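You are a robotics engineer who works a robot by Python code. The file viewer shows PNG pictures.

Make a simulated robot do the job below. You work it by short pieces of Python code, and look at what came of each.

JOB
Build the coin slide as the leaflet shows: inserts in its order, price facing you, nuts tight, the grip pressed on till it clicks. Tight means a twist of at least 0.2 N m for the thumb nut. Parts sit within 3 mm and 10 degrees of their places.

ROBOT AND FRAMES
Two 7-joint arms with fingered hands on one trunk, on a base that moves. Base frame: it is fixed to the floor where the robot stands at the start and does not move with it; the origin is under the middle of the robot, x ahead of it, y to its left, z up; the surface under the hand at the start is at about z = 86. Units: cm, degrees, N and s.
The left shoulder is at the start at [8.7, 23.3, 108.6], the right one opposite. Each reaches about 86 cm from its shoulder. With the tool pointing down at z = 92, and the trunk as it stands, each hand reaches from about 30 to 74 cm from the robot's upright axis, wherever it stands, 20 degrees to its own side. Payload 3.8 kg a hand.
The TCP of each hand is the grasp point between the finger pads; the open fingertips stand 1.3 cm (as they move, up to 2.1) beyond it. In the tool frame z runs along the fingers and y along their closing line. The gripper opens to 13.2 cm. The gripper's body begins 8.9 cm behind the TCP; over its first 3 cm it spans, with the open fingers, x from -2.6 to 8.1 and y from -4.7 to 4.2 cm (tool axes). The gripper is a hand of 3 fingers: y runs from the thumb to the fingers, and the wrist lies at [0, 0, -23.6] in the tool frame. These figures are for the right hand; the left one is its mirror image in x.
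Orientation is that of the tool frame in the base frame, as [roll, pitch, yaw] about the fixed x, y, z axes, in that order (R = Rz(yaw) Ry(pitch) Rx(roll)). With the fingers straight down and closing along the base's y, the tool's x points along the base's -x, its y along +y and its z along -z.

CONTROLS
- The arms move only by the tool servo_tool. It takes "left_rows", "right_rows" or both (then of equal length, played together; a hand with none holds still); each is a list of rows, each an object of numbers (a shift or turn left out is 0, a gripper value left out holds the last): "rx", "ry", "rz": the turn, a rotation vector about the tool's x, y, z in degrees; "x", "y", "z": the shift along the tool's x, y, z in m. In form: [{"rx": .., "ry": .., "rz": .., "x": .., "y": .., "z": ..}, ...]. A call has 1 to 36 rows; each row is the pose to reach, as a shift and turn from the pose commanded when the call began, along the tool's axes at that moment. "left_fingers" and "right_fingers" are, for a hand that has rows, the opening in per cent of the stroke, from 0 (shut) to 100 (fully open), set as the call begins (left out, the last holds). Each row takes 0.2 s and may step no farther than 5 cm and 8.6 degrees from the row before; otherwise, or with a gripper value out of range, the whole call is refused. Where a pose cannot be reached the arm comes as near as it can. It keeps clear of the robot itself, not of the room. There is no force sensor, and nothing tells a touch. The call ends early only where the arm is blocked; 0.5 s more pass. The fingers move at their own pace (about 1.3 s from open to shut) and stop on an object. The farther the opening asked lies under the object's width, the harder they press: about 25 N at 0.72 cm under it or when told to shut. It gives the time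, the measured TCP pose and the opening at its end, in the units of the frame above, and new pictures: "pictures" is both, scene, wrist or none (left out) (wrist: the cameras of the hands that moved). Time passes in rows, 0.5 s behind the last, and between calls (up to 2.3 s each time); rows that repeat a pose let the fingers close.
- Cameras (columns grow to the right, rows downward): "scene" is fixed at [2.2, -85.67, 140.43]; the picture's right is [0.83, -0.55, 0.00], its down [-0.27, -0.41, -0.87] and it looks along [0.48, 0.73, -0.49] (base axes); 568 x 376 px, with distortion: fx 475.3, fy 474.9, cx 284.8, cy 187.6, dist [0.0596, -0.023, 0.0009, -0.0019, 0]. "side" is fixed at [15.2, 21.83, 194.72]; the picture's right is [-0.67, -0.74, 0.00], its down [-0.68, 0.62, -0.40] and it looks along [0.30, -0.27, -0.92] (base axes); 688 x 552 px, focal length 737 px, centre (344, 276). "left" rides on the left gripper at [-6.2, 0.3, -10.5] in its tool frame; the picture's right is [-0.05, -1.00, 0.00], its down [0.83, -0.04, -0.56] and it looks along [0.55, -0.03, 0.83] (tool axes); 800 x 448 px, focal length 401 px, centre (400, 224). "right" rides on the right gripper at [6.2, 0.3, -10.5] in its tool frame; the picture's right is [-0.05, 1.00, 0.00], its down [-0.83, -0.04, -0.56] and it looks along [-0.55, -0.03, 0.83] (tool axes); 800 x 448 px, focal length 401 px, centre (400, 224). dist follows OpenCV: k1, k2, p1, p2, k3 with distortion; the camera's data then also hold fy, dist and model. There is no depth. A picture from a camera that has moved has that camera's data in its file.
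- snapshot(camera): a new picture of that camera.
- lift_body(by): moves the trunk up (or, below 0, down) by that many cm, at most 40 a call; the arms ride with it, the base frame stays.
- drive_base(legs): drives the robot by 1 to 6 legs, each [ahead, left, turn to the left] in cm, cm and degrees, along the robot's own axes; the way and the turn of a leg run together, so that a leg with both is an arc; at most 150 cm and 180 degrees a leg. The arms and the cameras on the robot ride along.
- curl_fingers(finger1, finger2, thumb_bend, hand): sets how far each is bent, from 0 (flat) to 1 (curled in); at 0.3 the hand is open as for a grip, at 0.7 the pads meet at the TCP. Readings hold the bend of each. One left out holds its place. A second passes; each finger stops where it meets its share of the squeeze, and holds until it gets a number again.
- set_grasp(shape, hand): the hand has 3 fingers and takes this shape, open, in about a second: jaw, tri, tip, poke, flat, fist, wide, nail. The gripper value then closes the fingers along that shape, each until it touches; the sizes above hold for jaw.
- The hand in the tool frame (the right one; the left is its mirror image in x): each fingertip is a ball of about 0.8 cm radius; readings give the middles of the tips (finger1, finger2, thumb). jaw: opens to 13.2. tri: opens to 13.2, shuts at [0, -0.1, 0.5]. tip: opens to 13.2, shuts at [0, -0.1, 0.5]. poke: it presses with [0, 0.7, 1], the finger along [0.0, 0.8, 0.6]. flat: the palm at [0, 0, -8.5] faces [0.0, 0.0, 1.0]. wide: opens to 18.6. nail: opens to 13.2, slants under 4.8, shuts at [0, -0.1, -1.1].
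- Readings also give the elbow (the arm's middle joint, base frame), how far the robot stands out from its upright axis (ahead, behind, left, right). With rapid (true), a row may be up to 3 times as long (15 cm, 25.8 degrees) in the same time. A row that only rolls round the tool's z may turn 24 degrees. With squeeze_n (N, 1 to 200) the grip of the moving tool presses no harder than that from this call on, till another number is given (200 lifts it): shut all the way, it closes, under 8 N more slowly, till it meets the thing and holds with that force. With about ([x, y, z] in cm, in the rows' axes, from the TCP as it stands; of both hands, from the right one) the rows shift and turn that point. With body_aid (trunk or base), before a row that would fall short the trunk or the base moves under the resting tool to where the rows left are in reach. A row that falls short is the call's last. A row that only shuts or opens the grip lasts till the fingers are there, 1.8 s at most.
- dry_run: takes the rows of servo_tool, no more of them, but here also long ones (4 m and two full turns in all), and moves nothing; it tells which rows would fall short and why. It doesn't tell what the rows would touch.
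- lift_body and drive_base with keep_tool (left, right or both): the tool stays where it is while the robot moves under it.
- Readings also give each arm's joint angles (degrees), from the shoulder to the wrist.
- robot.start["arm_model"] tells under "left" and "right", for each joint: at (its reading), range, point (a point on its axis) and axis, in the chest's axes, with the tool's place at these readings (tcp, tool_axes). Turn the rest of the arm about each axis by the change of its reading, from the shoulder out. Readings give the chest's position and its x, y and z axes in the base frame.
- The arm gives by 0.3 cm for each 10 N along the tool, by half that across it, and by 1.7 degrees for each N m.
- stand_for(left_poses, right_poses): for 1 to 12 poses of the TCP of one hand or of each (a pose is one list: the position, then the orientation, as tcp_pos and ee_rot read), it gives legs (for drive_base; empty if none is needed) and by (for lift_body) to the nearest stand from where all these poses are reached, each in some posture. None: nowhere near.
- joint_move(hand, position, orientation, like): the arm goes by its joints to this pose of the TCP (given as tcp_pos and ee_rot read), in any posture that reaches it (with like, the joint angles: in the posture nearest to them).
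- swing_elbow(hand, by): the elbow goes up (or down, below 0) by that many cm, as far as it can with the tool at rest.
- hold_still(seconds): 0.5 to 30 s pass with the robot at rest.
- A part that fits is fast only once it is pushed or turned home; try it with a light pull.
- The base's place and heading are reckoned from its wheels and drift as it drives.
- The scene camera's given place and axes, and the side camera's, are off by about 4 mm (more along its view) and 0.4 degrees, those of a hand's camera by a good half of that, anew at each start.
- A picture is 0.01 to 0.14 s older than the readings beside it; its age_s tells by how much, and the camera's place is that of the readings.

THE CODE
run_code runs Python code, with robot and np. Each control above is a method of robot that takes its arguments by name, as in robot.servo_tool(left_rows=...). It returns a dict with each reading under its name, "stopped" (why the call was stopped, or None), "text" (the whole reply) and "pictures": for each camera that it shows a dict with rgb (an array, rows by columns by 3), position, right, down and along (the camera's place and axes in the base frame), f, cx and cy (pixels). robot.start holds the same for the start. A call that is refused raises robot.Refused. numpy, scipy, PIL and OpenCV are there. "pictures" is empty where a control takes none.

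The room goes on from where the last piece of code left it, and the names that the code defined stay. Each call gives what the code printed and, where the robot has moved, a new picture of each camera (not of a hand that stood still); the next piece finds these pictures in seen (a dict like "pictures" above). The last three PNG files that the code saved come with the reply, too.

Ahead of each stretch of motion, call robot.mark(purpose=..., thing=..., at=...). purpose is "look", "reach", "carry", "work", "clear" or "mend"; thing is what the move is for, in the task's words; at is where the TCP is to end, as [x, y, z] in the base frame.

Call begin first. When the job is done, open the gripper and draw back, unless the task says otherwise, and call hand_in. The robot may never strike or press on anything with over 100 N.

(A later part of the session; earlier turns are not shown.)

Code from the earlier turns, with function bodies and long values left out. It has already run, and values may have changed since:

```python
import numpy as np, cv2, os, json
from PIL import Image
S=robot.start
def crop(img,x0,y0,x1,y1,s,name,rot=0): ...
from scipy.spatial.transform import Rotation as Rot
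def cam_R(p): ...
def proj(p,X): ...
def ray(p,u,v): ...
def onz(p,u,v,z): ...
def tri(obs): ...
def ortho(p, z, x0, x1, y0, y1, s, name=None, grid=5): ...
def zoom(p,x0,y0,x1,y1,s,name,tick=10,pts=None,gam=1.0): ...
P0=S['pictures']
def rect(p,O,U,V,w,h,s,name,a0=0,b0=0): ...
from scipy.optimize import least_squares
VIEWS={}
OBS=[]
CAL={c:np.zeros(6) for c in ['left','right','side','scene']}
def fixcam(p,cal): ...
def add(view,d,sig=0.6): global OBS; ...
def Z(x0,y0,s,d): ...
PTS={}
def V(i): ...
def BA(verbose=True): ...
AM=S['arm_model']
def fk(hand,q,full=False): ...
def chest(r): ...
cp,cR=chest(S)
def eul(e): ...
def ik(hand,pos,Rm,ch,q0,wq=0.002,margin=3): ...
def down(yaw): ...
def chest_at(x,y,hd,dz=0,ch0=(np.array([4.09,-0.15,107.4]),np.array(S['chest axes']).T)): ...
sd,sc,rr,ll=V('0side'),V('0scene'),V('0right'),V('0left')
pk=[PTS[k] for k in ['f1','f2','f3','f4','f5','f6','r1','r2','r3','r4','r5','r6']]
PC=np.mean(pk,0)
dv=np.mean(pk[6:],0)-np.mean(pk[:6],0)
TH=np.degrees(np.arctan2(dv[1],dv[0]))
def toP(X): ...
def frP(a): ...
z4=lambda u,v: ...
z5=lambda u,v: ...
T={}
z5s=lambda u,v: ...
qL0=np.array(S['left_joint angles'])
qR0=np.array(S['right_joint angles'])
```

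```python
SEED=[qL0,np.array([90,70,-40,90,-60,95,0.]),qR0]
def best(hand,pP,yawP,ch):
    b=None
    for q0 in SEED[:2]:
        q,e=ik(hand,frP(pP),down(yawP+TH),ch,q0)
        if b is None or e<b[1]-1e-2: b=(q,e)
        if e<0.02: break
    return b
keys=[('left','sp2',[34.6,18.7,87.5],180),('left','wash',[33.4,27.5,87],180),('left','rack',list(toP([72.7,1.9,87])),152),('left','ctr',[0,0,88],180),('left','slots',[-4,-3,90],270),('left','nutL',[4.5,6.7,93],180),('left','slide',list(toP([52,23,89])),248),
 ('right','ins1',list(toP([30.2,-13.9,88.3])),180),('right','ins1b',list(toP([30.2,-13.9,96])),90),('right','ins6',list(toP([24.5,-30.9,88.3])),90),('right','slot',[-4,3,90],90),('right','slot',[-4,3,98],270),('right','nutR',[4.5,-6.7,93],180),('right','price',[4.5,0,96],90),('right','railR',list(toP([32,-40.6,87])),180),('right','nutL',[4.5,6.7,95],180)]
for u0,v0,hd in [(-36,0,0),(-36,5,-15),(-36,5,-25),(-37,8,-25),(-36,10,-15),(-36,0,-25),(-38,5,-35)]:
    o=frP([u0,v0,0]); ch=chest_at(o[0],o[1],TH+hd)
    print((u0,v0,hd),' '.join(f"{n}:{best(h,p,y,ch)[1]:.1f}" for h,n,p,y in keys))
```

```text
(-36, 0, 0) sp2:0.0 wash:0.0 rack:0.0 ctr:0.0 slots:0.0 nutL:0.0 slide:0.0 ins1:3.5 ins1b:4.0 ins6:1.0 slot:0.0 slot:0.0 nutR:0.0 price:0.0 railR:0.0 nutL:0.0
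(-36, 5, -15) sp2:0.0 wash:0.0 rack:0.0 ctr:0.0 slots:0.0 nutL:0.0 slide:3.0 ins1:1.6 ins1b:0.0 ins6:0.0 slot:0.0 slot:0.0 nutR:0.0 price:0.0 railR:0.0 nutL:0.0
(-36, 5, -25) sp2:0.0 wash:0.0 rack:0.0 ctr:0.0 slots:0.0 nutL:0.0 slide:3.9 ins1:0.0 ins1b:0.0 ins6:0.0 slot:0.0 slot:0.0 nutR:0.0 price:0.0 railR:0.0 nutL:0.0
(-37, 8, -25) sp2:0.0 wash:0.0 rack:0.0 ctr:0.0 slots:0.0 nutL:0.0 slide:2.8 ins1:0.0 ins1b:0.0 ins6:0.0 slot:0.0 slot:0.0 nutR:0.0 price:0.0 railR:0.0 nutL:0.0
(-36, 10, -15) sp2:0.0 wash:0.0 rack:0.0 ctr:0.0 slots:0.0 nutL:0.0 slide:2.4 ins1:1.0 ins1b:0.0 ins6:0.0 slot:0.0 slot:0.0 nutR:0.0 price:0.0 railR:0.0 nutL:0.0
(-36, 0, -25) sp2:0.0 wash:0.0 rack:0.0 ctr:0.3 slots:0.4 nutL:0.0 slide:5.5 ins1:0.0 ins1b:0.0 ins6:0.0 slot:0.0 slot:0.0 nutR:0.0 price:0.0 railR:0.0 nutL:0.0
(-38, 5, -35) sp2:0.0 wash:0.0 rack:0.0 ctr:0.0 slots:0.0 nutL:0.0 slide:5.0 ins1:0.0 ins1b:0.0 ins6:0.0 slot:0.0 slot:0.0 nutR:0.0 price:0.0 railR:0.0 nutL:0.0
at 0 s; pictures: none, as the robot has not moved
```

```python
ST=S
def pose(h,r=None):
    r=r or ST; return np.array(r[h+'_tcp_pos'],float),eul(r[h+'_ee_rot'])
def row(p0,R0,p,R):
    d=R0.T@(np.array(p)-p0)/100; rv=Rot.from_matrix(R0.T@R).as_rotvec(degrees=True)
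    return dict(x=d[0],y=d[1],z=d[2],rx=rv[0],ry=rv[1],rz=rv[2])
p0,R0=pose('left')
for tgt,yaw in [([72.7,1.9,87],133),([72.7,1.9,87],-47),([84.3,8.3,87.5],160)]:
    r=robot.dry_run(left_rows=[row(p0,R0,tgt,down(yaw))]); print(r['text'],'\n')
allL=[[*frP(p),180,0,y+TH] for h,n,p,y in keys if h=='left']; allR=[[*frP(p),180,0,y+TH] for h,n,p,y in keys if h=='right']
print(robot.stand_for(left_poses=allL)['text'])
print(robot.stand_for(left_poses=allL[:2])['text'])
print(robot.stand_for(left_poses=allL[2:])['text'])
print(robot.stand_for(right_poses=allR)['text'])
```

```text
left hand would fall short: row 1 (row 1: the arm is stretched; short by 7.0 cm and 13.0 degrees; no clear posture reaches the last pose from here; it does with the base 10.0 cm ahead and 0.0 to the left and the trunk moved by -15.0; it does with the tool turned by [-1.0, -30.0, 0.0] degrees about the base axes; with body_aid the robot looks for a place from which the rows are in reach)
left fingertips at the last pose, as now bent (base frame): [[78.9, 6.0, 86.4], [77.3, 7.7, 86.4], [67.2, -3.3, 86.5]] 

left hand would fall short: row 1 (row 1: the arm is stretched; short by 6.7 cm and 35.0 degrees; no clear posture reaches the last pose from here; it does with the base 10.0 cm ahead and 0.0 to the left and the trunk moved by -15.0; it does with the tool turned by [-1.0, -30.0, 0.0] degrees about the base axes; with body_aid the robot looks for a place from which the rows are in reach)
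left fingertips at the last pose, as now bent (base frame): [[66.5, -2.3, 86.4], [68.1, -4.1, 86.4], [78.2, 6.9, 86.5]] 

left hand would fall short: row 1 (row 1: the arm is stretched; short by 18.6 cm and 11.0 degrees; no clear posture reaches the last pose from here; it does with the base 20.0 cm ahead and 0.0 to the left; with body_aid the robot looks for a place from which the rows are in reach)
left fingertips at the last pose, as now bent (base frame): [[88.0, 14.8, 86.9], [85.7, 15.6, 86.9], [81.8, 1.2, 87.0]] 

legs: [[15.0, 7.5, 0.0], [0.0, 0.0, -15.0]]
by: 0.0
legs: [[22.5, 0.0, 0.0], [0.0, 0.0, -30.0]]
by: 10.0
legs: [[7.5, 0.0, 0.0], [0.0, 0.0, -30.0]]
by: 0.0
legs: [[0.0, 15.0, 0.0]]
by: 0.0
at 0 s; pictures: scene, side
```

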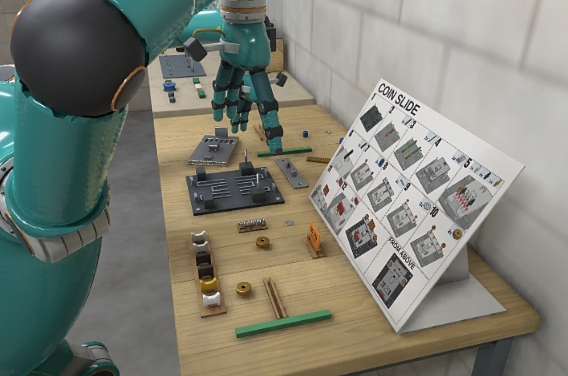

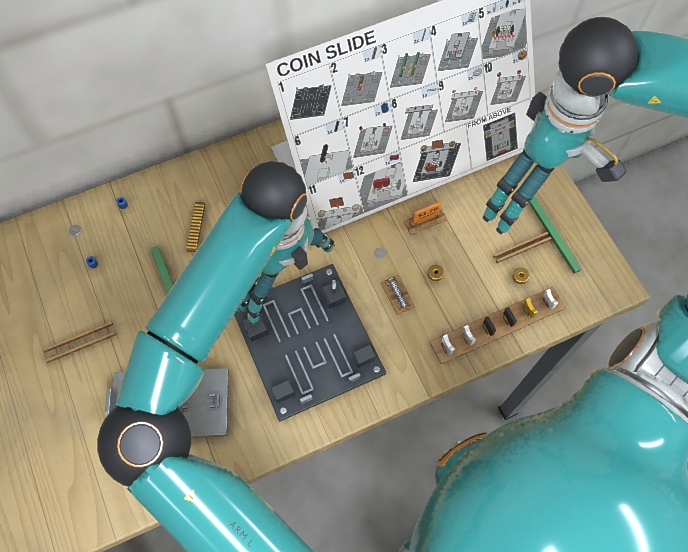

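```python
LOG=[]
def upd(r,quiet=False):
    global ST
    ST={**ST,**{k:v for k,v in r.items() if k!='pictures'}}; LOG.append({k:v for k,v in r.items() if k!='pictures'})
    if r.get('stopped'): print('STOPPED:',r['stopped'])
    return r
tg=frP([-38.5,10,0]); th=np.radians(-36); Vm=np.array([[np.sin(th),-(1-np.cos(th))],[1-np.cos(th),np.sin(th)]])/th
al=np.linalg.solve(Vm,tg[:2]-[-0.03,0.12]); print(tg,al)
robot.mark(purpose='reach',thing='brass rack',at=[72.7,1.9,87])
r=upd(robot.drive_base(legs=[[float(al[0]),float(al[1]),-36.0]])); print(r['text'])
```

```text
[12.16 22.69  0.  ] [ 4.7  25.65]
time: 3.0
left_tcp_pos: [52.53, -8.3, 98.8]
left_ee_rot: [-179.9, 0.0, 143.5]
left_finger_gap: 13.21
left_shape: jaw
left_bend: [0.3, 0.3, 0.3]
left_fingertips: [[-1.2, 7.37, 0.49], [1.16, 7.39, 0.54], [0.02, -7.53, 0.39]]
left_joint angles: [128.6, 39.9, -73.2, 83.6, -75.2, 97.8, -16.4]
left_elbow: [59.89, 20.53, 117.37]
right_tcp_pos: [22.19, -20.23, 114.32]
right_ee_rot: [-179.9, 0.0, 143.5]
right_finger_gap: 13.2
right_shape: jaw
right_bend: [0.3, 0.3, 0.3]
right_fingertips: [[1.21, 7.4, 0.49], [-1.18, 7.41, 0.5], [0.04, -7.55, 0.43]]
right_joint angles: [37.7, 139.1, 21.3, 107.8, -34.7, 98.9, 128.4]
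right_elbow: [-6.73, -19.5, 131.01]
trunk travel left (down, up): [-37.5, 10.7]
robot x, y, heading: [12.2, 22.39, -36.6]
stands out: [59.4, 28.0, 32.9, 53.1]
chest position: [15.48, 20.02, 107.51]
chest axes: [[0.7174, -0.5316, -0.4503], [0.5956, 0.8033, 0.0005], [0.3615, -0.2685, 0.8929]]
at 3 s; pictures: scene, right, left, side
```

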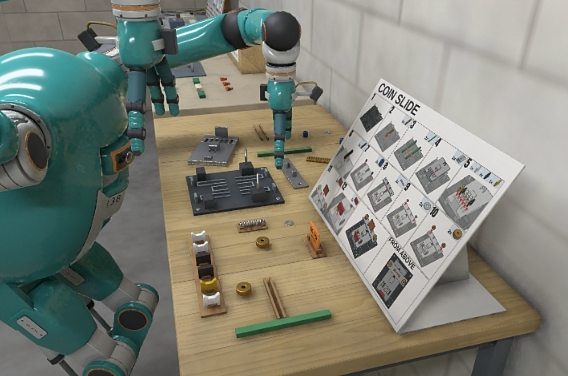

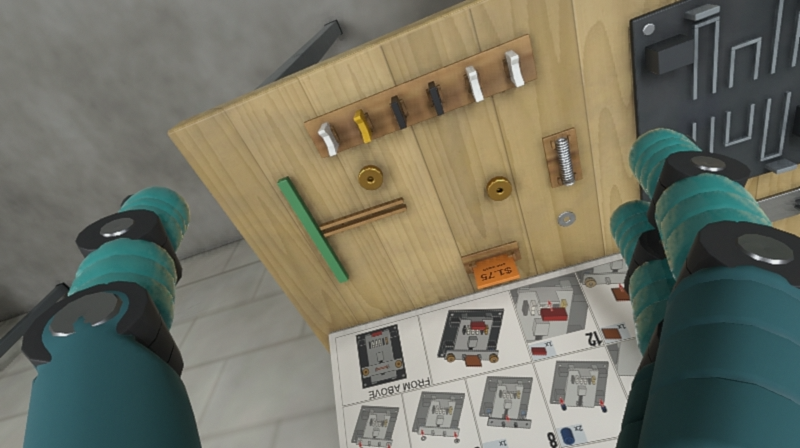

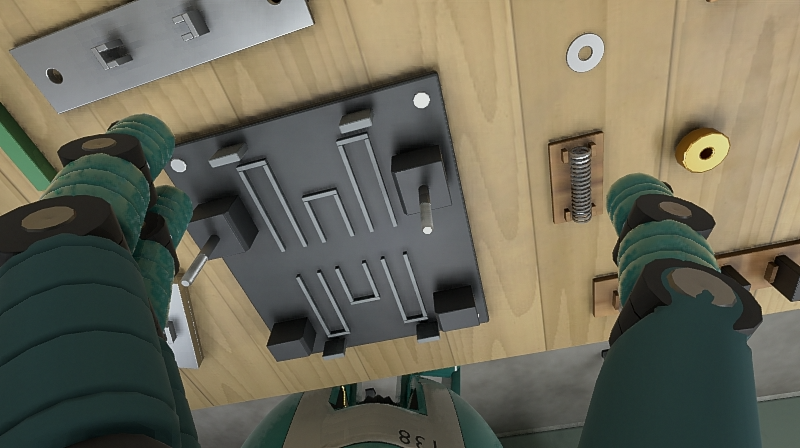

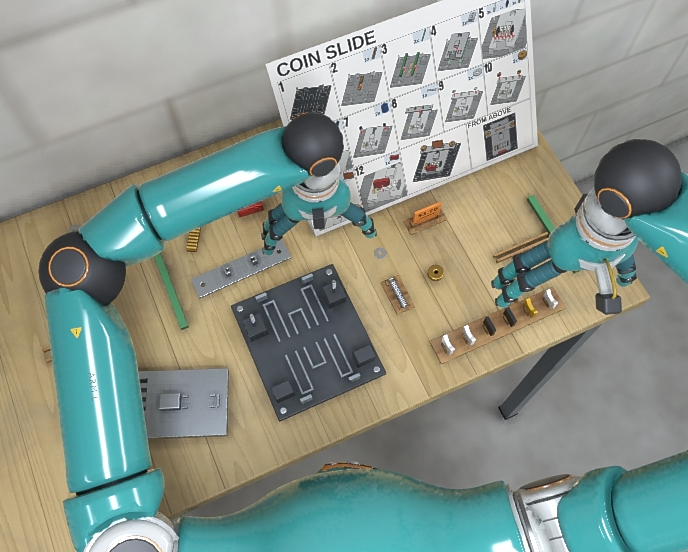

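```python
for h in ['left','right']:
    p,Rm=pose(h); c=seen[h]; print(h,Rm.T@(c['position']-p),(cam_R(c)@Rm).round(4).tolist(),c['age_s'])
    p,Rm=pose(h,S); c=P0[h]; print(h,Rm.T@(c['position']-p),(cam_R(c)@Rm).round(4).tolist())
for c in ['left','right','side','scene']: VIEWS['1'+c]=dict(cam=c,pic=seen[c])
zoom(seen['left'],160,60,500,370,3.5,'a.png',tick=20,gam=0.8)
zoom(seen['right'],460,0,800,240,4,'b.png',tick=20,gam=0.8)
zoom(seen['left'],500,10,760,240,4,'c.png',tick=20,gam=0.9);
```

```text
left [ -6.35   0.46 -10.34] [[-0.0521, -0.9987, 0.0027], [0.8303, -0.0448, -0.5554], [0.5549, -0.0266, 0.8315]] 0.029
left [ -6.35   0.18 -10.34] [[-0.0507, -0.9988, 0.0], [0.8304, -0.042, -0.5556], [0.555, -0.0282, 0.8314]]
right [  6.13   0.33 -10.35] [[-0.0553, 0.9985, -0.0011], [-0.8306, -0.0467, -0.555], [-0.5542, -0.0298, 0.8319]] 0.016
right [  6.27   0.24 -10.38] [[-0.0504, 0.9987, 0.0004], [-0.8315, -0.0417, -0.554], [-0.5533, -0.0283, 0.8325]]
at 3 s; pictures: a.png, b.png, c.png
```

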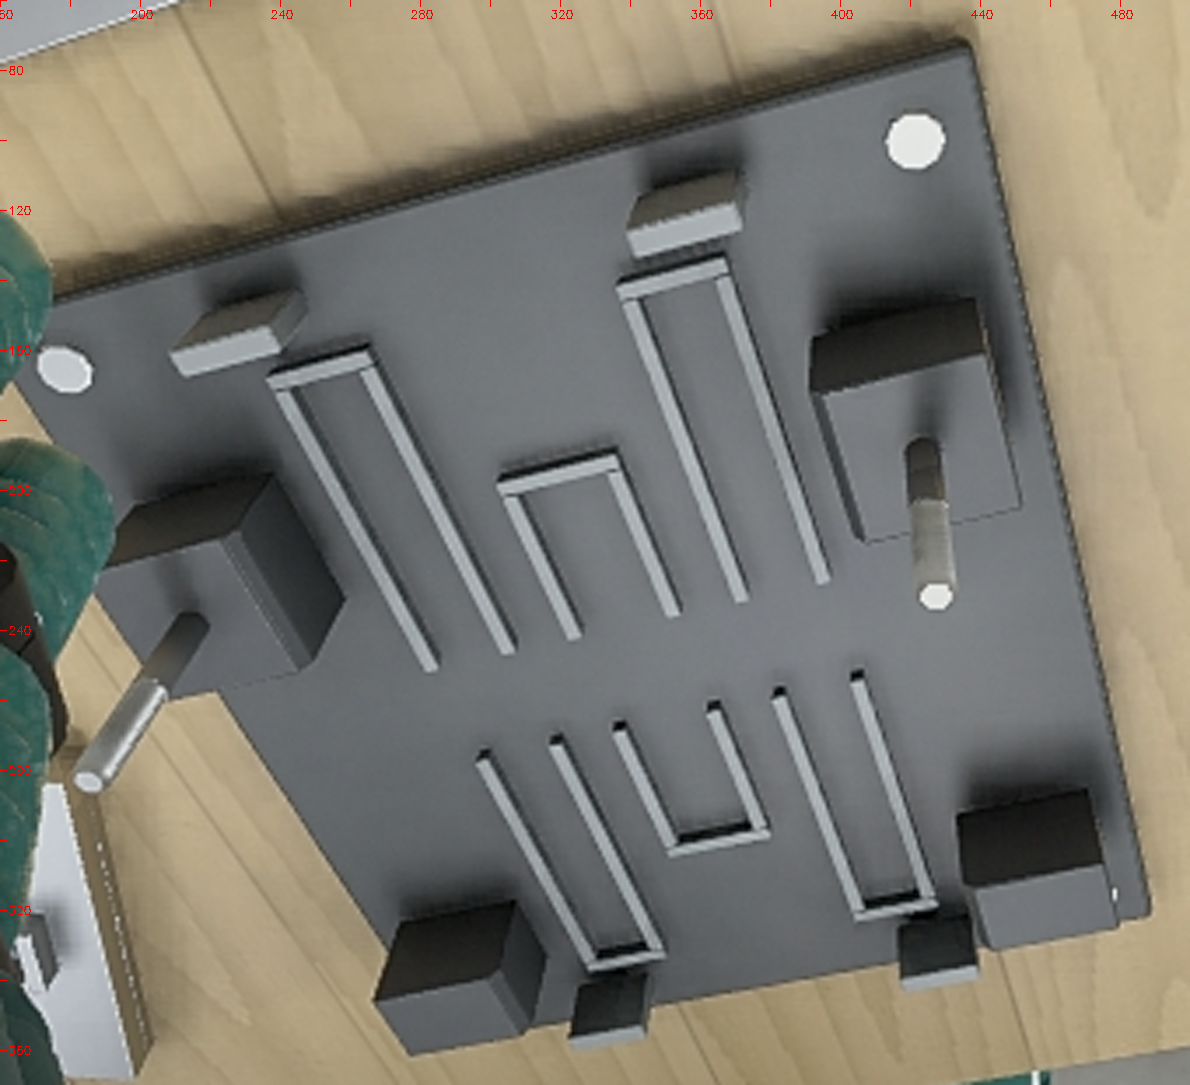

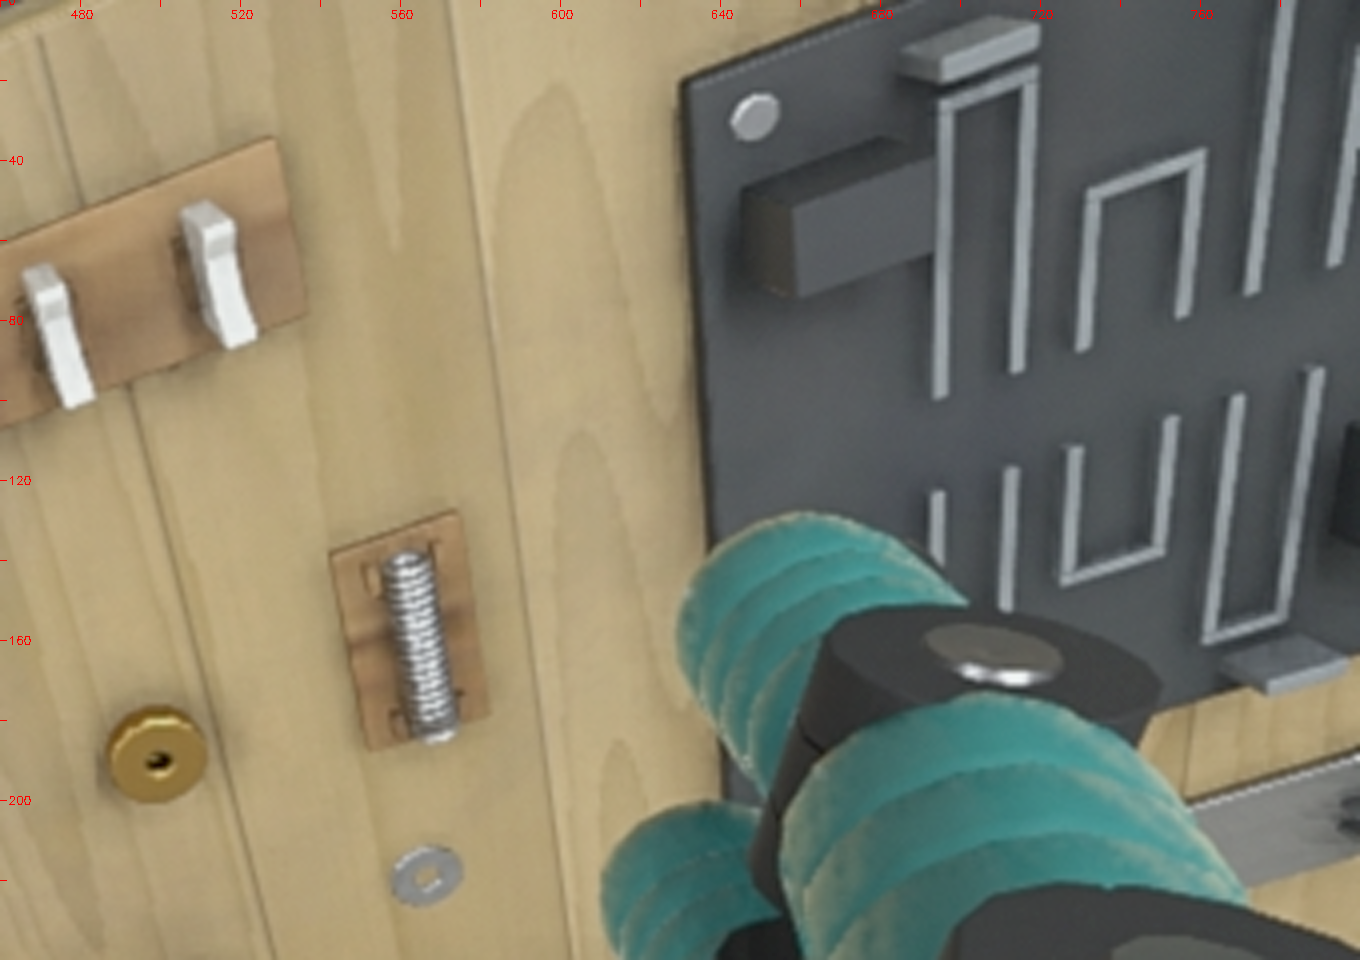

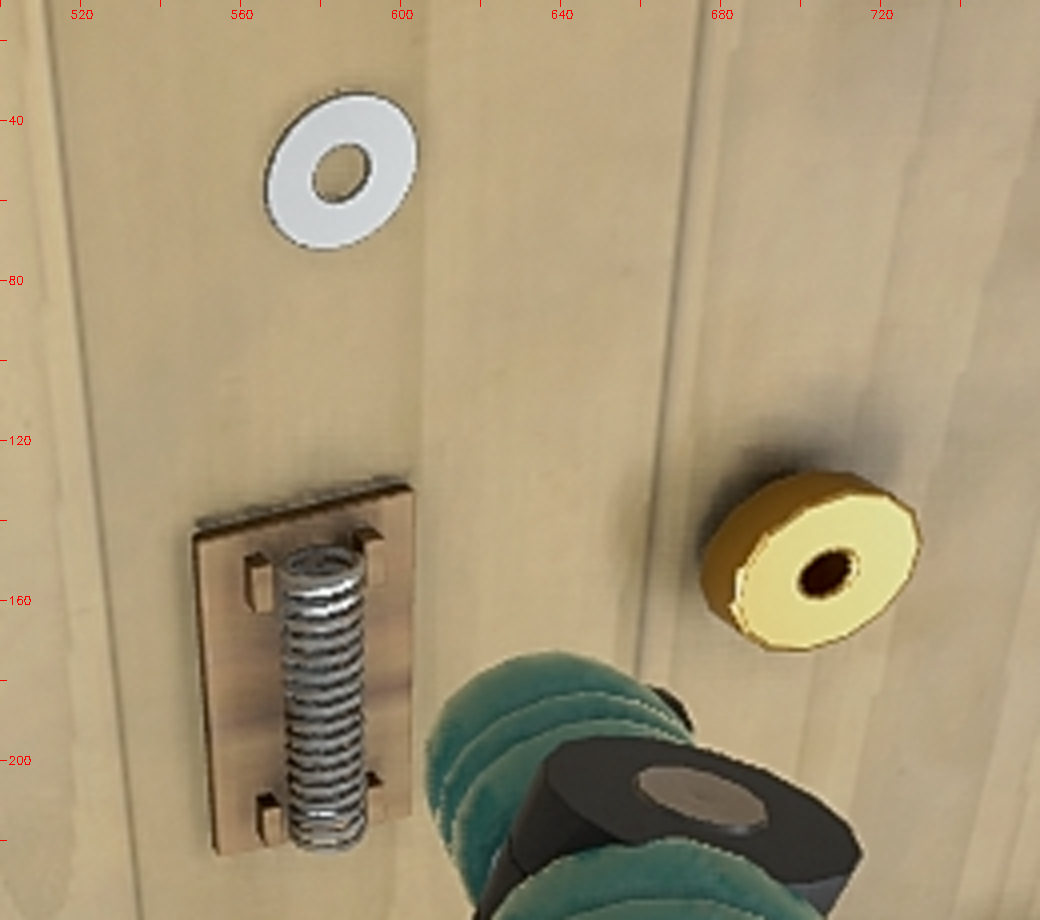

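```python
EP=np.zeros(3)   # epoch-0 frame -> present reported frame (about the plate)
def epcam(p,e):
    Rz=eul([0,0,e[2]]); c=np.array([45,0,0.]); q=dict(p)
    q['position']=Rz@(np.array(p['position'])-c)+c+[e[0],e[1],0]
    for k in ['right','down','along']: q[k]=Rz@np.array(p[k])
    return q
def isold(i): return VIEWS[i]['cam'] in('side','scene') or i.startswith('0')
def V(i,cal=None,e=None):
    v=VIEWS[i]; p=fixcam(v['pic'],(cal or CAL)[v['cam']])
    if isold(i): p=epcam(p,EP if e is None else e)
    return p
def BA(verbose=True):
    cnt={}
    for o in OBS: cnt[o[1]]=cnt.get(o[1],0)+1
    names=sorted(k for k in cnt if cnt[k]>1); idx={n:i for i,n in enumerate(names)}
    cams=list(CAL); X0=[tri([(V(o[0]),o[2],o[3]) for o in OBS if o[1]==n])[0] for n in names]
    x0=np.concatenate([np.concatenate([CAL[c] for c in cams]),EP,np.ravel(X0)])
    pri={'left':[.15]*3+[.2]*3,'right':[.15]*3+[.2]*3,'side':[.3,.3,.6,.3,.3,.3],'scene':[.3,.3,.6,.3,.3,.3]}
    byv={}
    for o in OBS:
        if o[1] in idx: byv.setdefault(o[0],[]).append(o)
    pre={v:([idx[o[1]] for o in os_],np.array([o[2:4] for o in os_]),np.array([[o[4]] for o in os_])) for v,os_ in byv.items()}
    def f(x,rep=False):
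        cal={c:x[6*i:6*i+6] for i,c in enumerate(cams)}; e=x[24:27]; X=x[27:].reshape(-1,3); r=[]
        for v,(ii,uv0,sg) in pre.items():
            d=proj(V(v,cal,e),X[ii])-uv0; r.append((d/sg).ravel())
            if rep: print(v,len(ii),'rms %.2f'%np.sqrt(np.mean(d**2)),'mean',d.mean(0),'worst',names[ii[np.abs(d).max(1).argmax()]],np.abs(d).max().round(1))
        for c in cams: r.append(cal[c]/pri[c])
        r.append(e/2)
        return np.concatenate(r)
    s=least_squares(f,x0,loss='soft_l1',f_scale=2)
    for i,c in enumerate(cams): CAL[c]=s.x[6*i:6*i+6]
    EP[:]=s.x[24:27]
    for n,X in zip(names,s.x[27:].reshape(-1,3)): PTS[n]=X
    if verbose:
        f(s.x,True); print('EP',EP)
        for c in cams: print(c,CAL[c])
def plateframe():
    global PC,TH
    pk=[PTS[k] for k in ['f1','f2','f3','f4','f5','f6','r1','r2','r3','r4','r5','r6']]
    PC=np.mean(pk,0); dv=np.mean(pk[6:],0)-np.mean(pk[:6],0); TH=np.degrees(np.arctan2(dv[1],dv[0])); print('PC',PC,'TH',TH)
add('1left',Z(160,60,3.5,dict(sRR=(916,141),sRL=(65,369),studR=(936,596),studL=(89,781),r1=(277,382),r2=(365,358),r3=(507,488),r4=(611,462),r5=(626,292),r6=(719,268),f1=(593,966),f2=(657,956),f3=(674,850),f4=(762,833),f5=(860,916),f6=(931,905))))
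add('1left',Z(500,10,4,dict(washR=(341,172),nut1=(827,573))))
add('1right',Z(460,0,4,dict(sFR=(756,117),f6=(946,107),f5=(1030,74),f4=(1094,196),f3=(1198,158),r4=(1068,578),r3=(1158,549),r2=(1211,636),r1=(1281,614),washR=(427,877),nut1=(158,760))))
BA(); plateframe()
for k in PTS: print(k,toP(PTS[k]),end='; ')
```

```text
0side 18 rms 0.15 mean [ 0. -0.] worst r1 0.4
0left 16 rms 0.36 mean [-0.24  0.26] worst f2 0.8
0right 11 rms 0.56 mean [-0.48  0.39] worst f4 1.7
0scene 16 rms 0.22 mean [ 0.   -0.01] worst r5 0.5
1left 17 rms 0.34 mean [ 0.22 -0.26] worst r1 0.7
1right 11 rms 0.50 mean [ 0.44 -0.4 ] worst washR 0.9
EP [-0.01 -0.2  -0.31]
left [-0.04  0.1  -0.06 -0.12 -0.09  0.01]
right [-0.01 -0.03  0.14  0.05  0.19  0.09]
side [ 0.09 -0.08 -0.25  0.02 -0.18 -0.27]
scene [ 0.02  0.01 -0.35 -0.08 -0.03  0.1 ]
PC [45.75  1.01 87.14] TH -18.388737561582058
f1 [-7.78  4.03 87.13]; f2 [-7.76  2.44 87.14]; f3 [-4.73  1.   87.12]; f4 [-4.71 -1.02 87.17]; f5 [-7.77 -2.41 87.12]; f6 [-7.76 -4.03 87.15]; nut1 [  1.58 -23.11  87.32]; nut2 [ -4.54 -35.28  87.36]; r1 [ 7.76  4.02 87.12]; r2 [ 7.75  2.39 87.14]; r3 [ 4.75  1.   87.12]; r4 [ 4.75 -1.02 87.15]; r5 [ 7.76 -2.39 87.16]; r6 [ 7.74 -4.   87.18]; sFR [-8.91 -7.66 86.93]; sRR [ 8.84 -7.62 86.91]; studL [ 4.54  6.63 93.19]; studR [ 4.53 -6.6  93.2 ]; washR [  8.77 -16.75  86.1 ];
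at 3 s; pictures: none, as the robot has not moved
```

```python
def box(c,yaw,L,W,z0,z1):
    Rz=eul([0,0,yaw]); P=[np.array([c[0],c[1],0])+Rz@np.array([a*L/2,b*W/2,0])+[0,0,z] for z in (z0,z1) for a,b in [(1,1),(1,-1),(-1,-1),(-1,1)]]
    return [(P[i],P[j]) for i,j in [(0,1),(1,2),(2,3),(3,0),(4,5),(5,6),(6,7),(7,4),(0,4),(1,5),(2,6),(3,7)]]
def circ(c,r,n=24):
    P=[np.array(c,float)+[r*np.cos(t),r*np.sin(t),0] for t in np.linspace(0,2*np.pi,n+1)]; return list(zip(P[:-1],P[1:]))
def over(p,edges,name=None,s=None,pad=25,win=None,gam=0.85,col=(255,0,255),maxw=900,tick=10):
    uv=proj(p,[x for e in edges for x in e]) if len(edges) else None; H,W=p['rgb'].shape[:2]
    if win is None: win=[max(0,int(uv[:,0].min()-pad)),max(0,int(uv[:,1].min()-pad)),min(W,int(uv[:,0].max()+pad)),min(H,int(uv[:,1].max()+pad))]
    if s is None: s=max(1,int(maxw/max(win[2]-win[0],win[3]-win[1])*2)/2)
    c=zoom(p,*win,s,None,tick=tick if s>=3.5 else 20,gam=gam)
    if uv is not None:
        o=c.copy(); q=((uv-win[:2])*s-0.5)*16
        for i in range(0,len(q),2): cv2.line(o,tuple(int(t) for t in q[i]),tuple(int(t) for t in q[i+1]),col,1,cv2.LINE_AA,4)
        c=cv2.addWeighted(c,0.35,o,0.65,0)
    if name: Image.fromarray(c).save(name); print(name,'win',win,'s',s)
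    return c
def hcat(ims,name):
    h=max(i.shape[0] for i in ims); Image.fromarray(np.hstack([np.pad(i,((0,h-i.shape[0]),(0,4),(0,0))) for i in ims])).save(name)
e=box([72.7,1.55],-47.4,9,1.5,86,86.9)
hcat([over(V('0right'),e,maxw=500,pad=8),over(V('0scene'),e,maxw=500,pad=6),over(V('0side'),e,maxw=500,pad=6)],'a.png')
e=box([31.95,-40.8],-18.8,15,1.1,86,87)
hcat([over(V('1right'),e,maxw=600,pad=8),over(V('0scene'),e,maxw=800,pad=6)],'b.png')
```

```text
at 3 s; pictures: a.png, b.png
```

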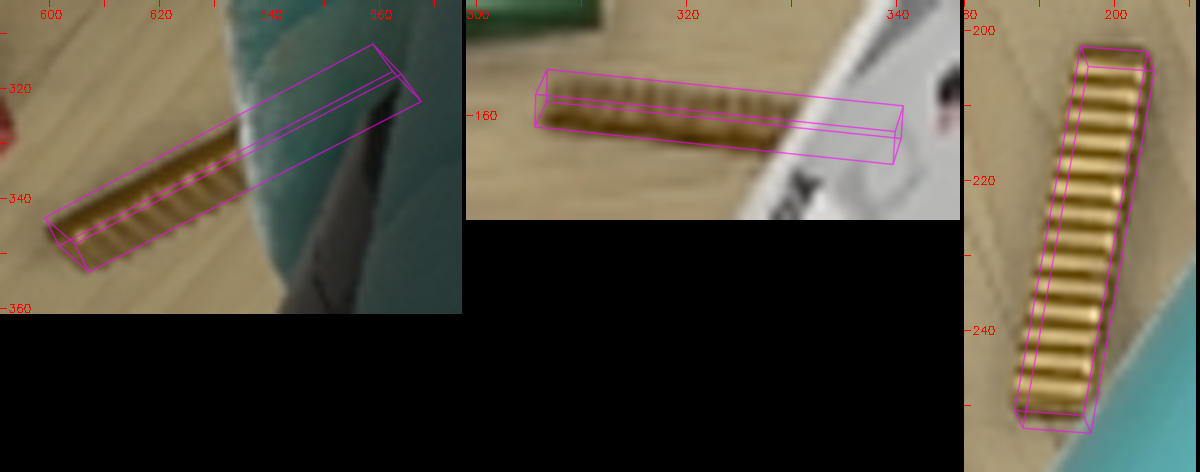

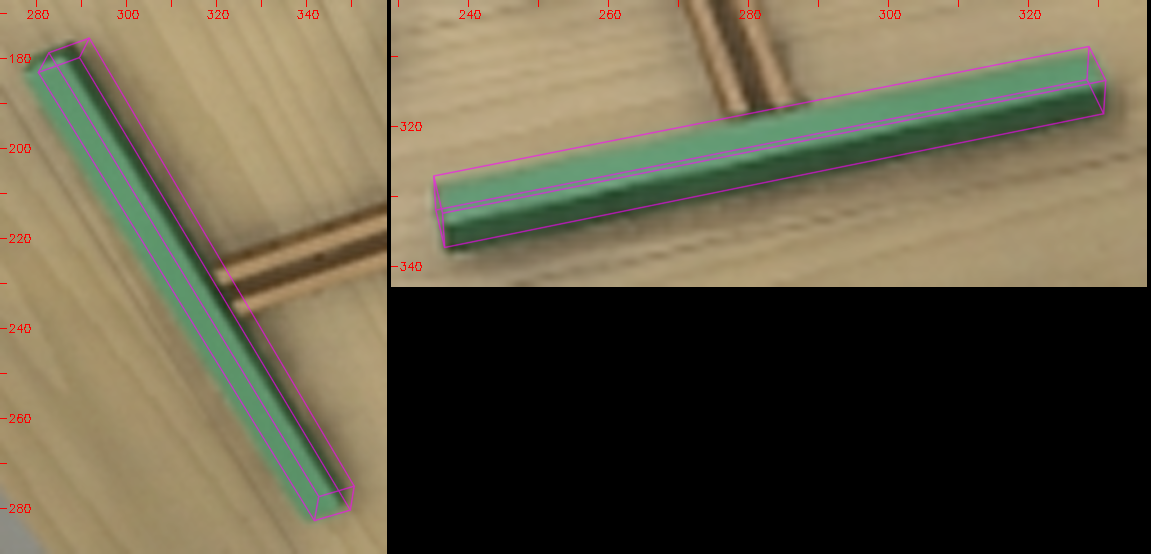

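```python
from scipy.spatial.transform import Slerp
CMD={h:(pose(h)[0],down(143.45)) for h in ['left','right']}
def yawof(Rm): return np.degrees(np.arctan2(Rm[1,0],Rm[0,0]))
def path(start,wps,v=3.5,w=7.5,blend=3.0,vend=None,n=None):
    """start=(p,R); wps list of (p,R or None). Rotation is spread by path length between given ones (keep hops <180 deg)."""
    P=[np.array(start[0],float)]+[np.array(x[0],float) for x in wps]
    Rs=[start[1]]+[x[1] for x in wps]
    if Rs[-1] is None: Rs[-1]=[r for r in Rs if r is not None][-1]
    d=np.concatenate([[0],np.cumsum([np.linalg.norm(b-a)+1e-3 for a,b in zip(P[:-1],P[1:])])])
    ki=[i for i,r in enumerate(Rs) if r is not None]; sl=Slerp(d[ki],Rot.from_matrix([Rs[i] for i in ki]))
    ts=np.unique(np.concatenate([np.linspace(a,b,120) for a,b in zip(d[:-1],d[1:])]))
    X=np.stack([np.interp(ts,d,[p[k] for p in P]) for k in range(3)],1)
    for i in range(1,len(P)-1):
        b=min(blend,(d[i]-d[i-1])*.5,(d[i+1]-d[i])*.5)
        if b<0.02: continue
        m=np.abs(ts-d[i])<b; s=((ts[m]-d[i])/b+1)[:,None]/2
        A=P[i]+(P[i-1]-P[i])*b/(d[i]-d[i-1]); B=P[i]+(P[i+1]-P[i])*b/(d[i+1]-d[i])
        X[m]=(1-s)**2*A+2*s*(1-s)*P[i]+s*s*B
    RR=sl(ts); da=np.degrees((RR[:-1].inv()*RR[1:]).magnitude())
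    c=np.concatenate([[0],np.cumsum(np.maximum(np.linalg.norm(np.diff(X,axis=0),axis=1)/v,da/w)+1e-9)])
    tot=c[-1]; ramp=2.0 if tot>2 else 1.0
    N=n or max(1,int(np.ceil(tot+ (ramp if tot>1 else 0))))
    t=np.linspace(0,N,400); sp=np.minimum(1,np.minimum(t,N-t)/min(ramp,N/2)+1e-6); cs=np.concatenate([[0],np.cumsum((sp[1:]+sp[:-1])/2)]); cs*=tot/cs[-1]
    tk=np.interp(np.interp(np.arange(1,N+1),t,cs),c,ts); tk[-1]=ts[-1]
    return [(np.array([np.interp(x,ts,X[:,k]) for k in range(3)]),sl(x).as_matrix()) for x in tk]
CAMOFF={'left':np.array([-6.3,0.3,-10.36]),'right':np.array([6.25,0.3,-10.36])}
def rep(h):
    p,Rm=pose(h); c=CMD[h]
    print(f"{h} t={ST['time']} P={toP(p)} yawP={(yawof(Rm)-TH)%360:.1f} meas-cmd={p-c[0]} rot={Rot.from_matrix(c[1].T@Rm).as_rotvec(degrees=True)} gap={ST[h+'_finger_gap']} q={ST[h+'_joint angles']} tips={ST[h+'_fingertips']} chestz={ST['chest position'][2]}")
def run(left=None,right=None,lf=None,rf=None,dry=False,quiet=False,**kw):
    pl={h:x for h,x in [('left',left),('right',right)] if x is not None}
    N=max(len(x) for x in pl.values()); pl={h:list(x)+[x[-1]]*(N-len(x)) for h,x in pl.items()}
    for i0 in range(0,N,36):
        a={h+'_rows':[{k:float(t) for k,t in row(*CMD[h],*q).items()} for q in x[i0:i0+36]] for h,x in pl.items()}
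        if dry:
            r=robot.dry_run(**a); print(r['text']); return r
        if lf is not None: a['left_fingers']=float(lf)
        if rf is not None: a['right_fingers']=float(rf)
        r=upd(robot.servo_tool(**a,**kw))
        for h,x in pl.items(): CMD[h]=x[i0:i0+36][-1]
        if r.get('stopped'): print(r['text']); break
    if not quiet:
        for h in pl: rep(h)
    return r
def W(u,v,z,yaw=None): return (frP([u,v,z]),None if yaw is None else down(yaw+TH))
def go(h,wps,f=None,v=3.5,w=7.5,blend=3.0,hold=0,dry=False,**kw):
    x=path(CMD[h],wps,v,w,blend); x=x+[x[-1]]*hold
    return run(**{h:x,h[0]+'f':f},dry=dry,**kw)
def pc(cm): return 100*cm/13.2
NV=[2]
def keep(*cams,src=None):
    i=NV[0]; NV[0]+=1
    for c in cams:
        pic=(src or seen)[c]; VIEWS[f'{i}{c}']=dict(cam=c,pic=pic,st=dict(ST),cmd=dict(CMD))
    print('kept',[f'{i}{c}' for c in cams]); return [f'{i}{c}' for c in cams]
rk=toP([72.7,1.55,0]); rkyaw=132.6-TH; print(rk,rkyaw)
wp=[W(rk[0]-4,rk[1]-2,98.5),W(rk[0],rk[1],92,rkyaw)]
go('left',wp,dry=True)
robot.mark(purpose='reach',thing='brass rack',at=[72.7,1.55,86.5])
r=upd(robot.set_grasp(shape='nail',hand='left')); print(r['left_fingertips'],r['left_bend'],r['left_finger_gap'])
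r=go('left',wp,f=pc(2.8))
```

```text
[25.41  9.01  0.  ] 150.98873756158204
every row is in reach
left fingertips at the last pose, as now bent (base frame): [[79.0, 5.8, 91.4], [77.4, 7.6, 91.4], [67.3, -3.4, 91.5]]
[[-1.2, 7.37, 0.49], [1.16, 7.39, 0.54], [0.02, -7.53, 0.39]] [0.3, 0.3, 0.3] 13.21
left t=6.3 P=[25.27  9.22 91.87] yawP=151.2 meas-cmd=[-0.06  0.24 -0.13] rot=[ 0.1  0.1 -0.2] gap=2.91 q=[114.9, 57.4, -73.3, 74.8, -83.2, 94.9, -57.0] tips=[[-1.14, 2.23, -1.24], [1.25, 2.28, -1.09], [0.03, -2.31, -1.14]] chestz=107.45
at 6 s; pictures: scene, left, side
```

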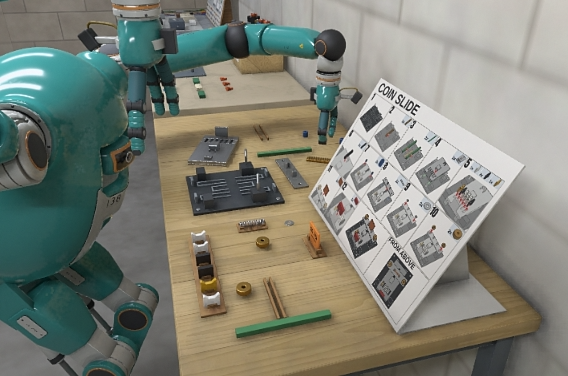

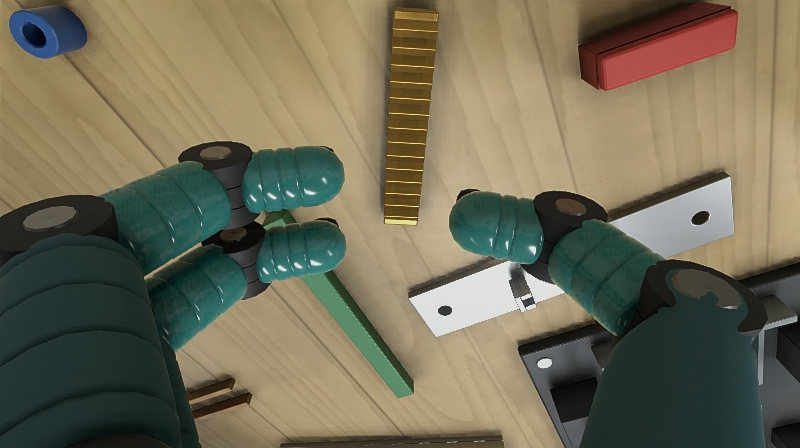

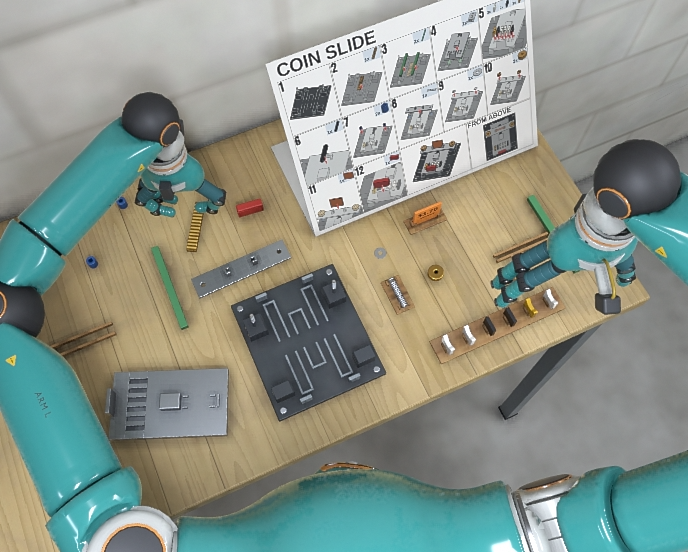

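```python
keep('left','side','scene')
def sph(p,c,r):
    R=cam_R(p); d=np.array(c)-p['position']; D=np.linalg.norm(d); d/=D; a=np.cross(d,R[1]);a/=np.linalg.norm(a);b=np.cross(d,a)
    rr_=r*np.sqrt(1-(r/D)**2); cc=c-d*r*r/D
    P=[cc+rr_*(a*np.cos(t)+b*np.sin(t)) for t in np.linspace(0,2*np.pi,25)]; return list(zip(P[:-1],P[1:]))
def tipsE(i,h,r=0.8):
    st=VIEWS[i]['st']; p,Rm=pose(h,st); return [e for t in st[h+'_fingertips'] for e in sph(V(i),p+Rm@np.array(t),r)]
p,Rm=pose('left'); print(Rm.T@(seen['left']['position']-p))
over(V('2left'),tipsE('2left','left')+box([72.7,1.55],-47.4,9,1.5,86,86.8),'a.png',win=[230,0,560,300],s=3.5)
zoom(seen['side'],100,150,300,340,5,'b.png',gam=0.85);
```

```text
kept ['2left', '2side', '2scene']
[ -6.35   0.34 -10.49]
a.png win [230, 0, 560, 300] s 3.5
at 6 s; pictures: a.png, b.png
```

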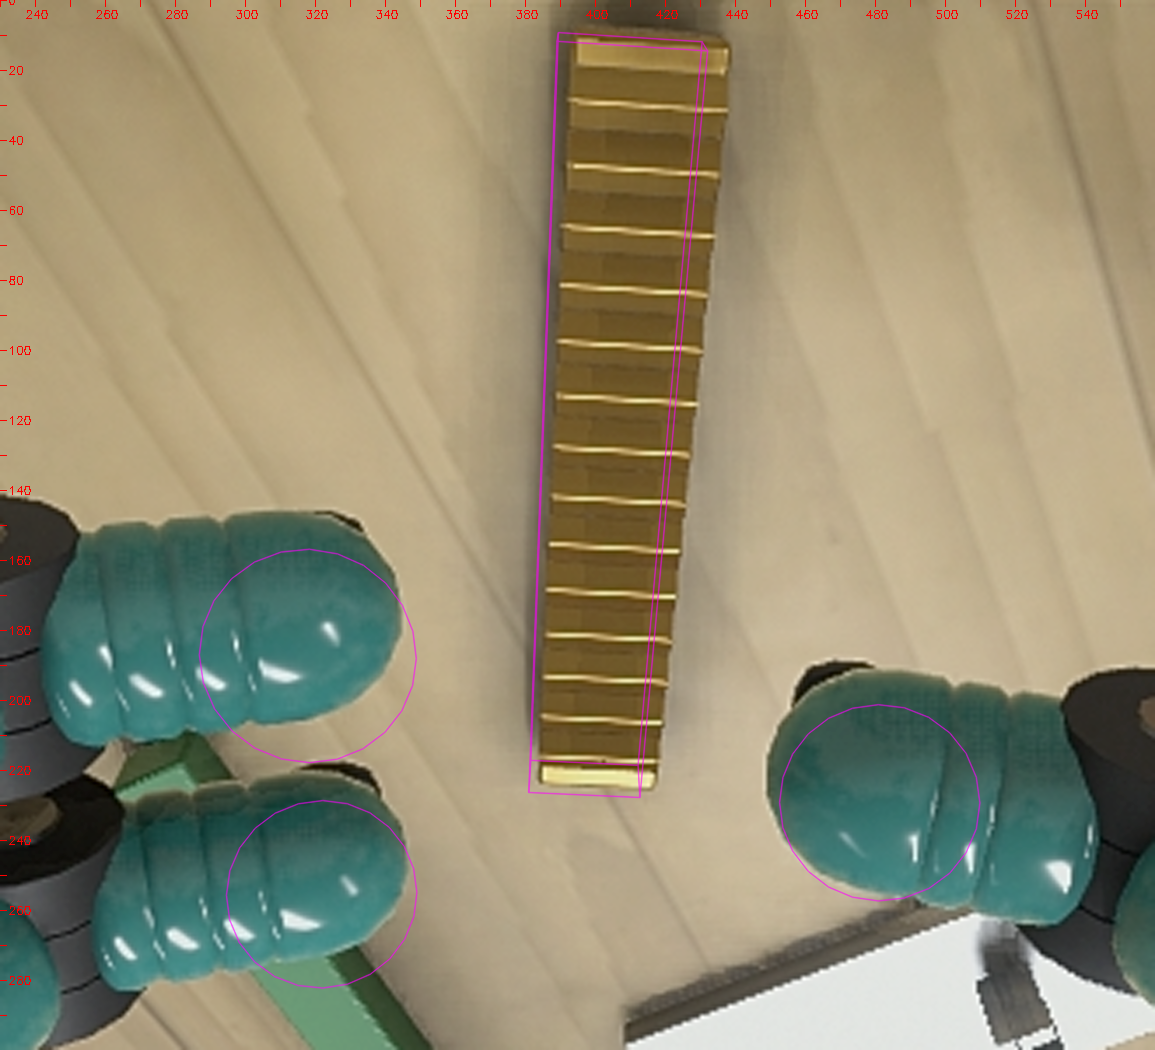

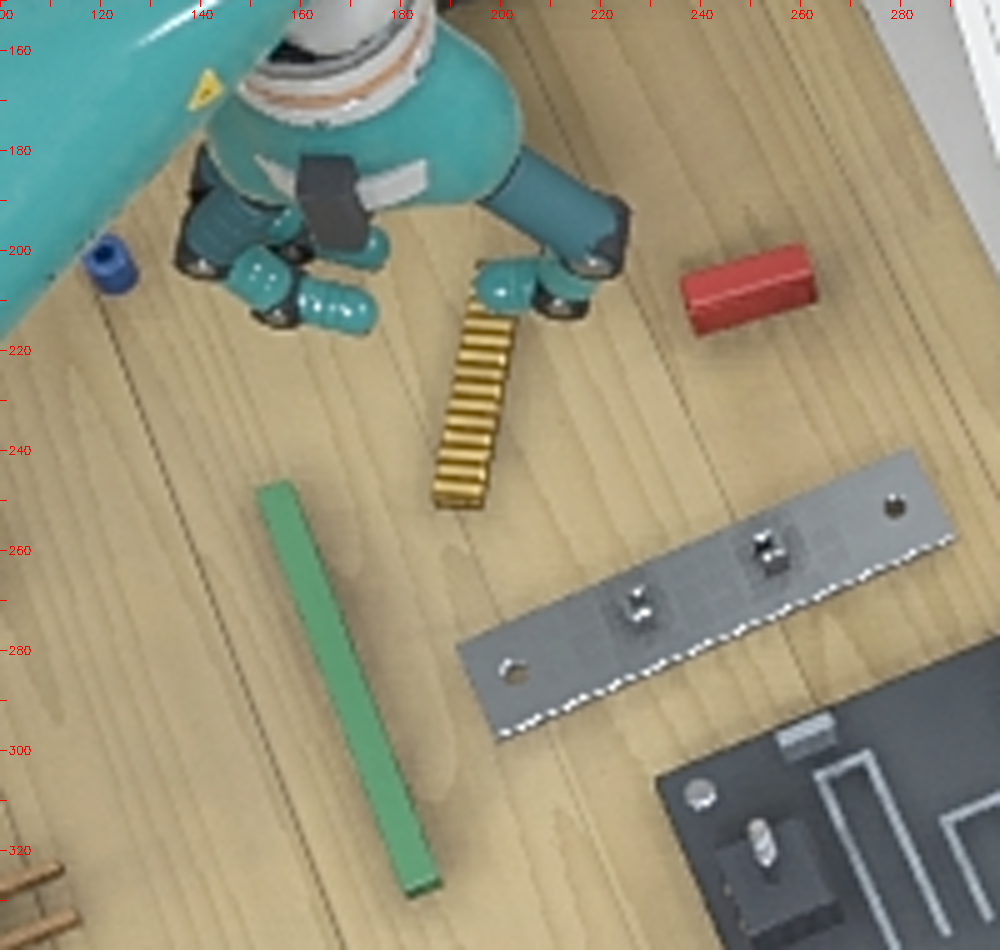

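```python
from scipy.ndimage import map_coordinates, gaussian_filter
def samp(img,uv): 
    if img.ndim==2: return map_coordinates(img,[uv[...,1]-.5,uv[...,0]-.5],order=1,mode='nearest')
    return np.stack([samp(img[...,k],uv) for k in range(img.shape[2])],-1)
def findedge(img,uv,nrm,k,sign=0):
    t=np.arange(-k,k+.01,0.25); pr=samp(img,uv[:,None,:]+t[None,:,None]*nrm[:,None,:])
    g=np.gradient(pr,0.25,axis=1)
    g=np.linalg.norm(g,axis=2) if g.ndim==3 else (np.abs(g) if sign==0 else g*sign)
    g=gaussian_filter(g,(0,2)); j=g.argmax(1); return uv+t[j][:,None]*nrm,g.max(1),(j>0)&(j<len(t)-1)
def mount(h,cal):
    sx=-1 if h=='left' else 1
    al=np.array([-.5549*sx,-.0282,.8314]); ri=np.array([-.0507,.9987*sx,0]); ri-=al*(al@ri); ri/=np.linalg.norm(ri)
    p=dict(position=np.array([6.2*sx,.3,-10.5])+cal[:3],right=ri,down=np.cross(al,ri),along=al,f=400.6,cx=400.,cy=224.)
    return fixcam(p,np.concatenate([[0,0,0],cal[3:]]))
def tipedges(pic,c0,r0,a0,a1):
    img=gaussian_filter(pic['rgb'][...,1].astype(float)-pic['rgb'][...,0],0.6)
    a=np.radians(np.linspace(a0,a1,14)); n=np.stack([np.cos(a),np.sin(a)],1)
    e,g,ok=findedge(img,np.array(c0)+r0*n,n,9,-1); return e[ok]
TE={'left':[],'right':[]}
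for pic,st,h,spec in [(P0['left'],S,'left',[((146,143),29,-100,30),((168,210),25,-90,30),((639,203),31,-200,-70)]),
                      (seen['left'],ST,'left',[((314,176),30,-40,90),((320,246),27,-40,90),((482,224),33,90,200)]),
                      (P0['right'],S,'right',[((660,158),31,-210,-90),((635,225),26,-210,-90),((157,217),31,-100,20)])]:
    for k,sp in enumerate(spec): TE[h].append((k,np.array(st[h+'_fingertips'][k]),tipedges(pic,*sp)))
MC={}
for h in TE:
    def f(x):
        p=mount(h,x[:6]); r=[]
        for k,c,E in TE[h]:
            for u,v in E:
                o,d=ray(p,u,v); r.append((np.linalg.norm(np.cross(c-o,d))-x[6+(k==2)])/0.02)
        return np.concatenate([r,x[:3]/.2,(x[3:6]-CAL[h][3:])/.1,(x[6:]-[.8,.9])/.05])
    s=least_squares(f,[0,0,0,*CAL[h][3:],.8,.9],loss='soft_l1'); MC[h]=s.x[:6]; print(h,s.x,np.sqrt(np.mean(s.fun**2))*.02,mount(h,s.x[:6])['position'])
ims=[]
for pic,st,h,win,te in [(P0['left'],S,'left',[100,100,220,250],TE['left'][:2]),(P0['left'],S,'left',[590,150,690,250],TE['left'][2:3]),(seen['left'],ST,'left',[260,130,530,290],TE['left'][3:])]:
    p=mount(h,MC[h]); p['rgb']=pic['rgb']
    im=over(p,[e for k,t in enumerate(st[h+'_fingertips']) for e in sph(p,np.array(t),[.8,.8,.9][k])],win=win,s=3)
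    for k,c,E in te:
        for u,v in E: cv2.circle(im,(int((u-win[0])*3),int((v-win[1])*3)),1,(255,255,0),-1)
    ims.append(im)
hcat(ims,'a.png')
```

```text
left [ 0.25  0.04  0.04 -0.16 -0.23  0.08  0.71  0.91] 0.027999901095349458 [ -5.95   0.34 -10.46]
right [ 0.11  0.01  0.53  0.1   0.11 -0.02  0.75  0.87] 0.026345917181518175 [ 6.31  0.31 -9.97]
at 6 s; pictures: a.png
```

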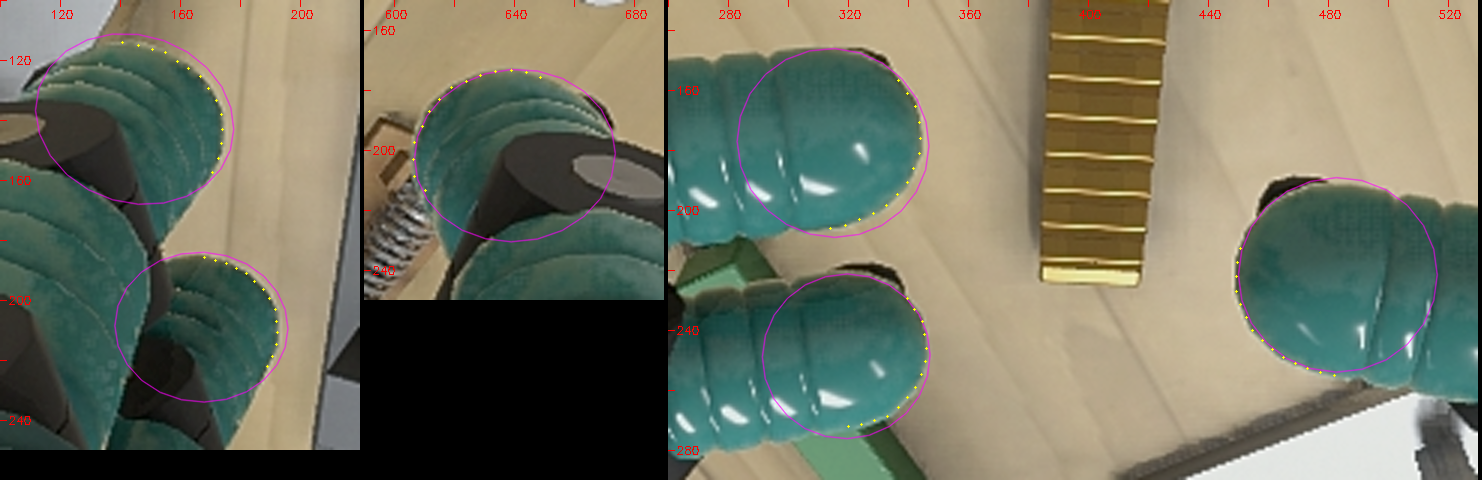

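```python
for i in ['0left','1left','2left','0right','1right']:
    c=VIEWS[i]['pic']; print(i,c['position'],np.round(cam_R(c)[:,2],4))
for k in (0,1):
    a=VIEWS[f'{k}left']['pic'];b=VIEWS[f'{k}right']['pic']; print(np.linalg.norm(a['position']-b['position']),cam_R(a)@(b['position']-a['position']))
for r in [S]+LOG:
    cp,cR=chest(r); p,Rm=fk('left',r['left_joint angles']); print(cp+cR@p-np.array(r['left_tcp_pos']),r['left_tcp_pos'],r['chest position'],r['robot x, y, heading'])
```

```text
0left [ 57.06  -0.31 109.13] [ 0.    0.56 -0.83]
1left [ 57.92 -11.69 109.14] [-0.    0.56 -0.83]
2left [ 77.23  -2.64 102.35] [ 0.    0.56 -0.83]
0right [ 27.29 -28.07 124.67] [-0.    0.56 -0.83]
1right [ 17.47 -16.3  124.67] [-0.    0.56 -0.83]
43.570197383073676 [26.16 34.56  4.41]
43.573334735822094 [26.16 34.56  4.39]
[-0.02 -0.1  -0.03] [50.71, -0.5, 98.79] [4.06, -0.03, 107.4] [-0.03, 0.12, 0.1]
[0.07 0.1  0.07] [52.53, -8.3, 98.8] [15.48, 20.02, 107.51] [12.2, 22.39, -36.6]
[ 0.09 -0.03  0.05] [52.64, -8.17, 98.76] [15.62, 20.03, 107.45] [12.22, 22.42, -36.6]
[ 0.17 -0.06  0.03] [72.64, 1.79, 91.87] [15.61, 20.03, 107.45] [12.22, 22.42, -36.6]
at 6 s; pictures: none, as the robot has not moved
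```

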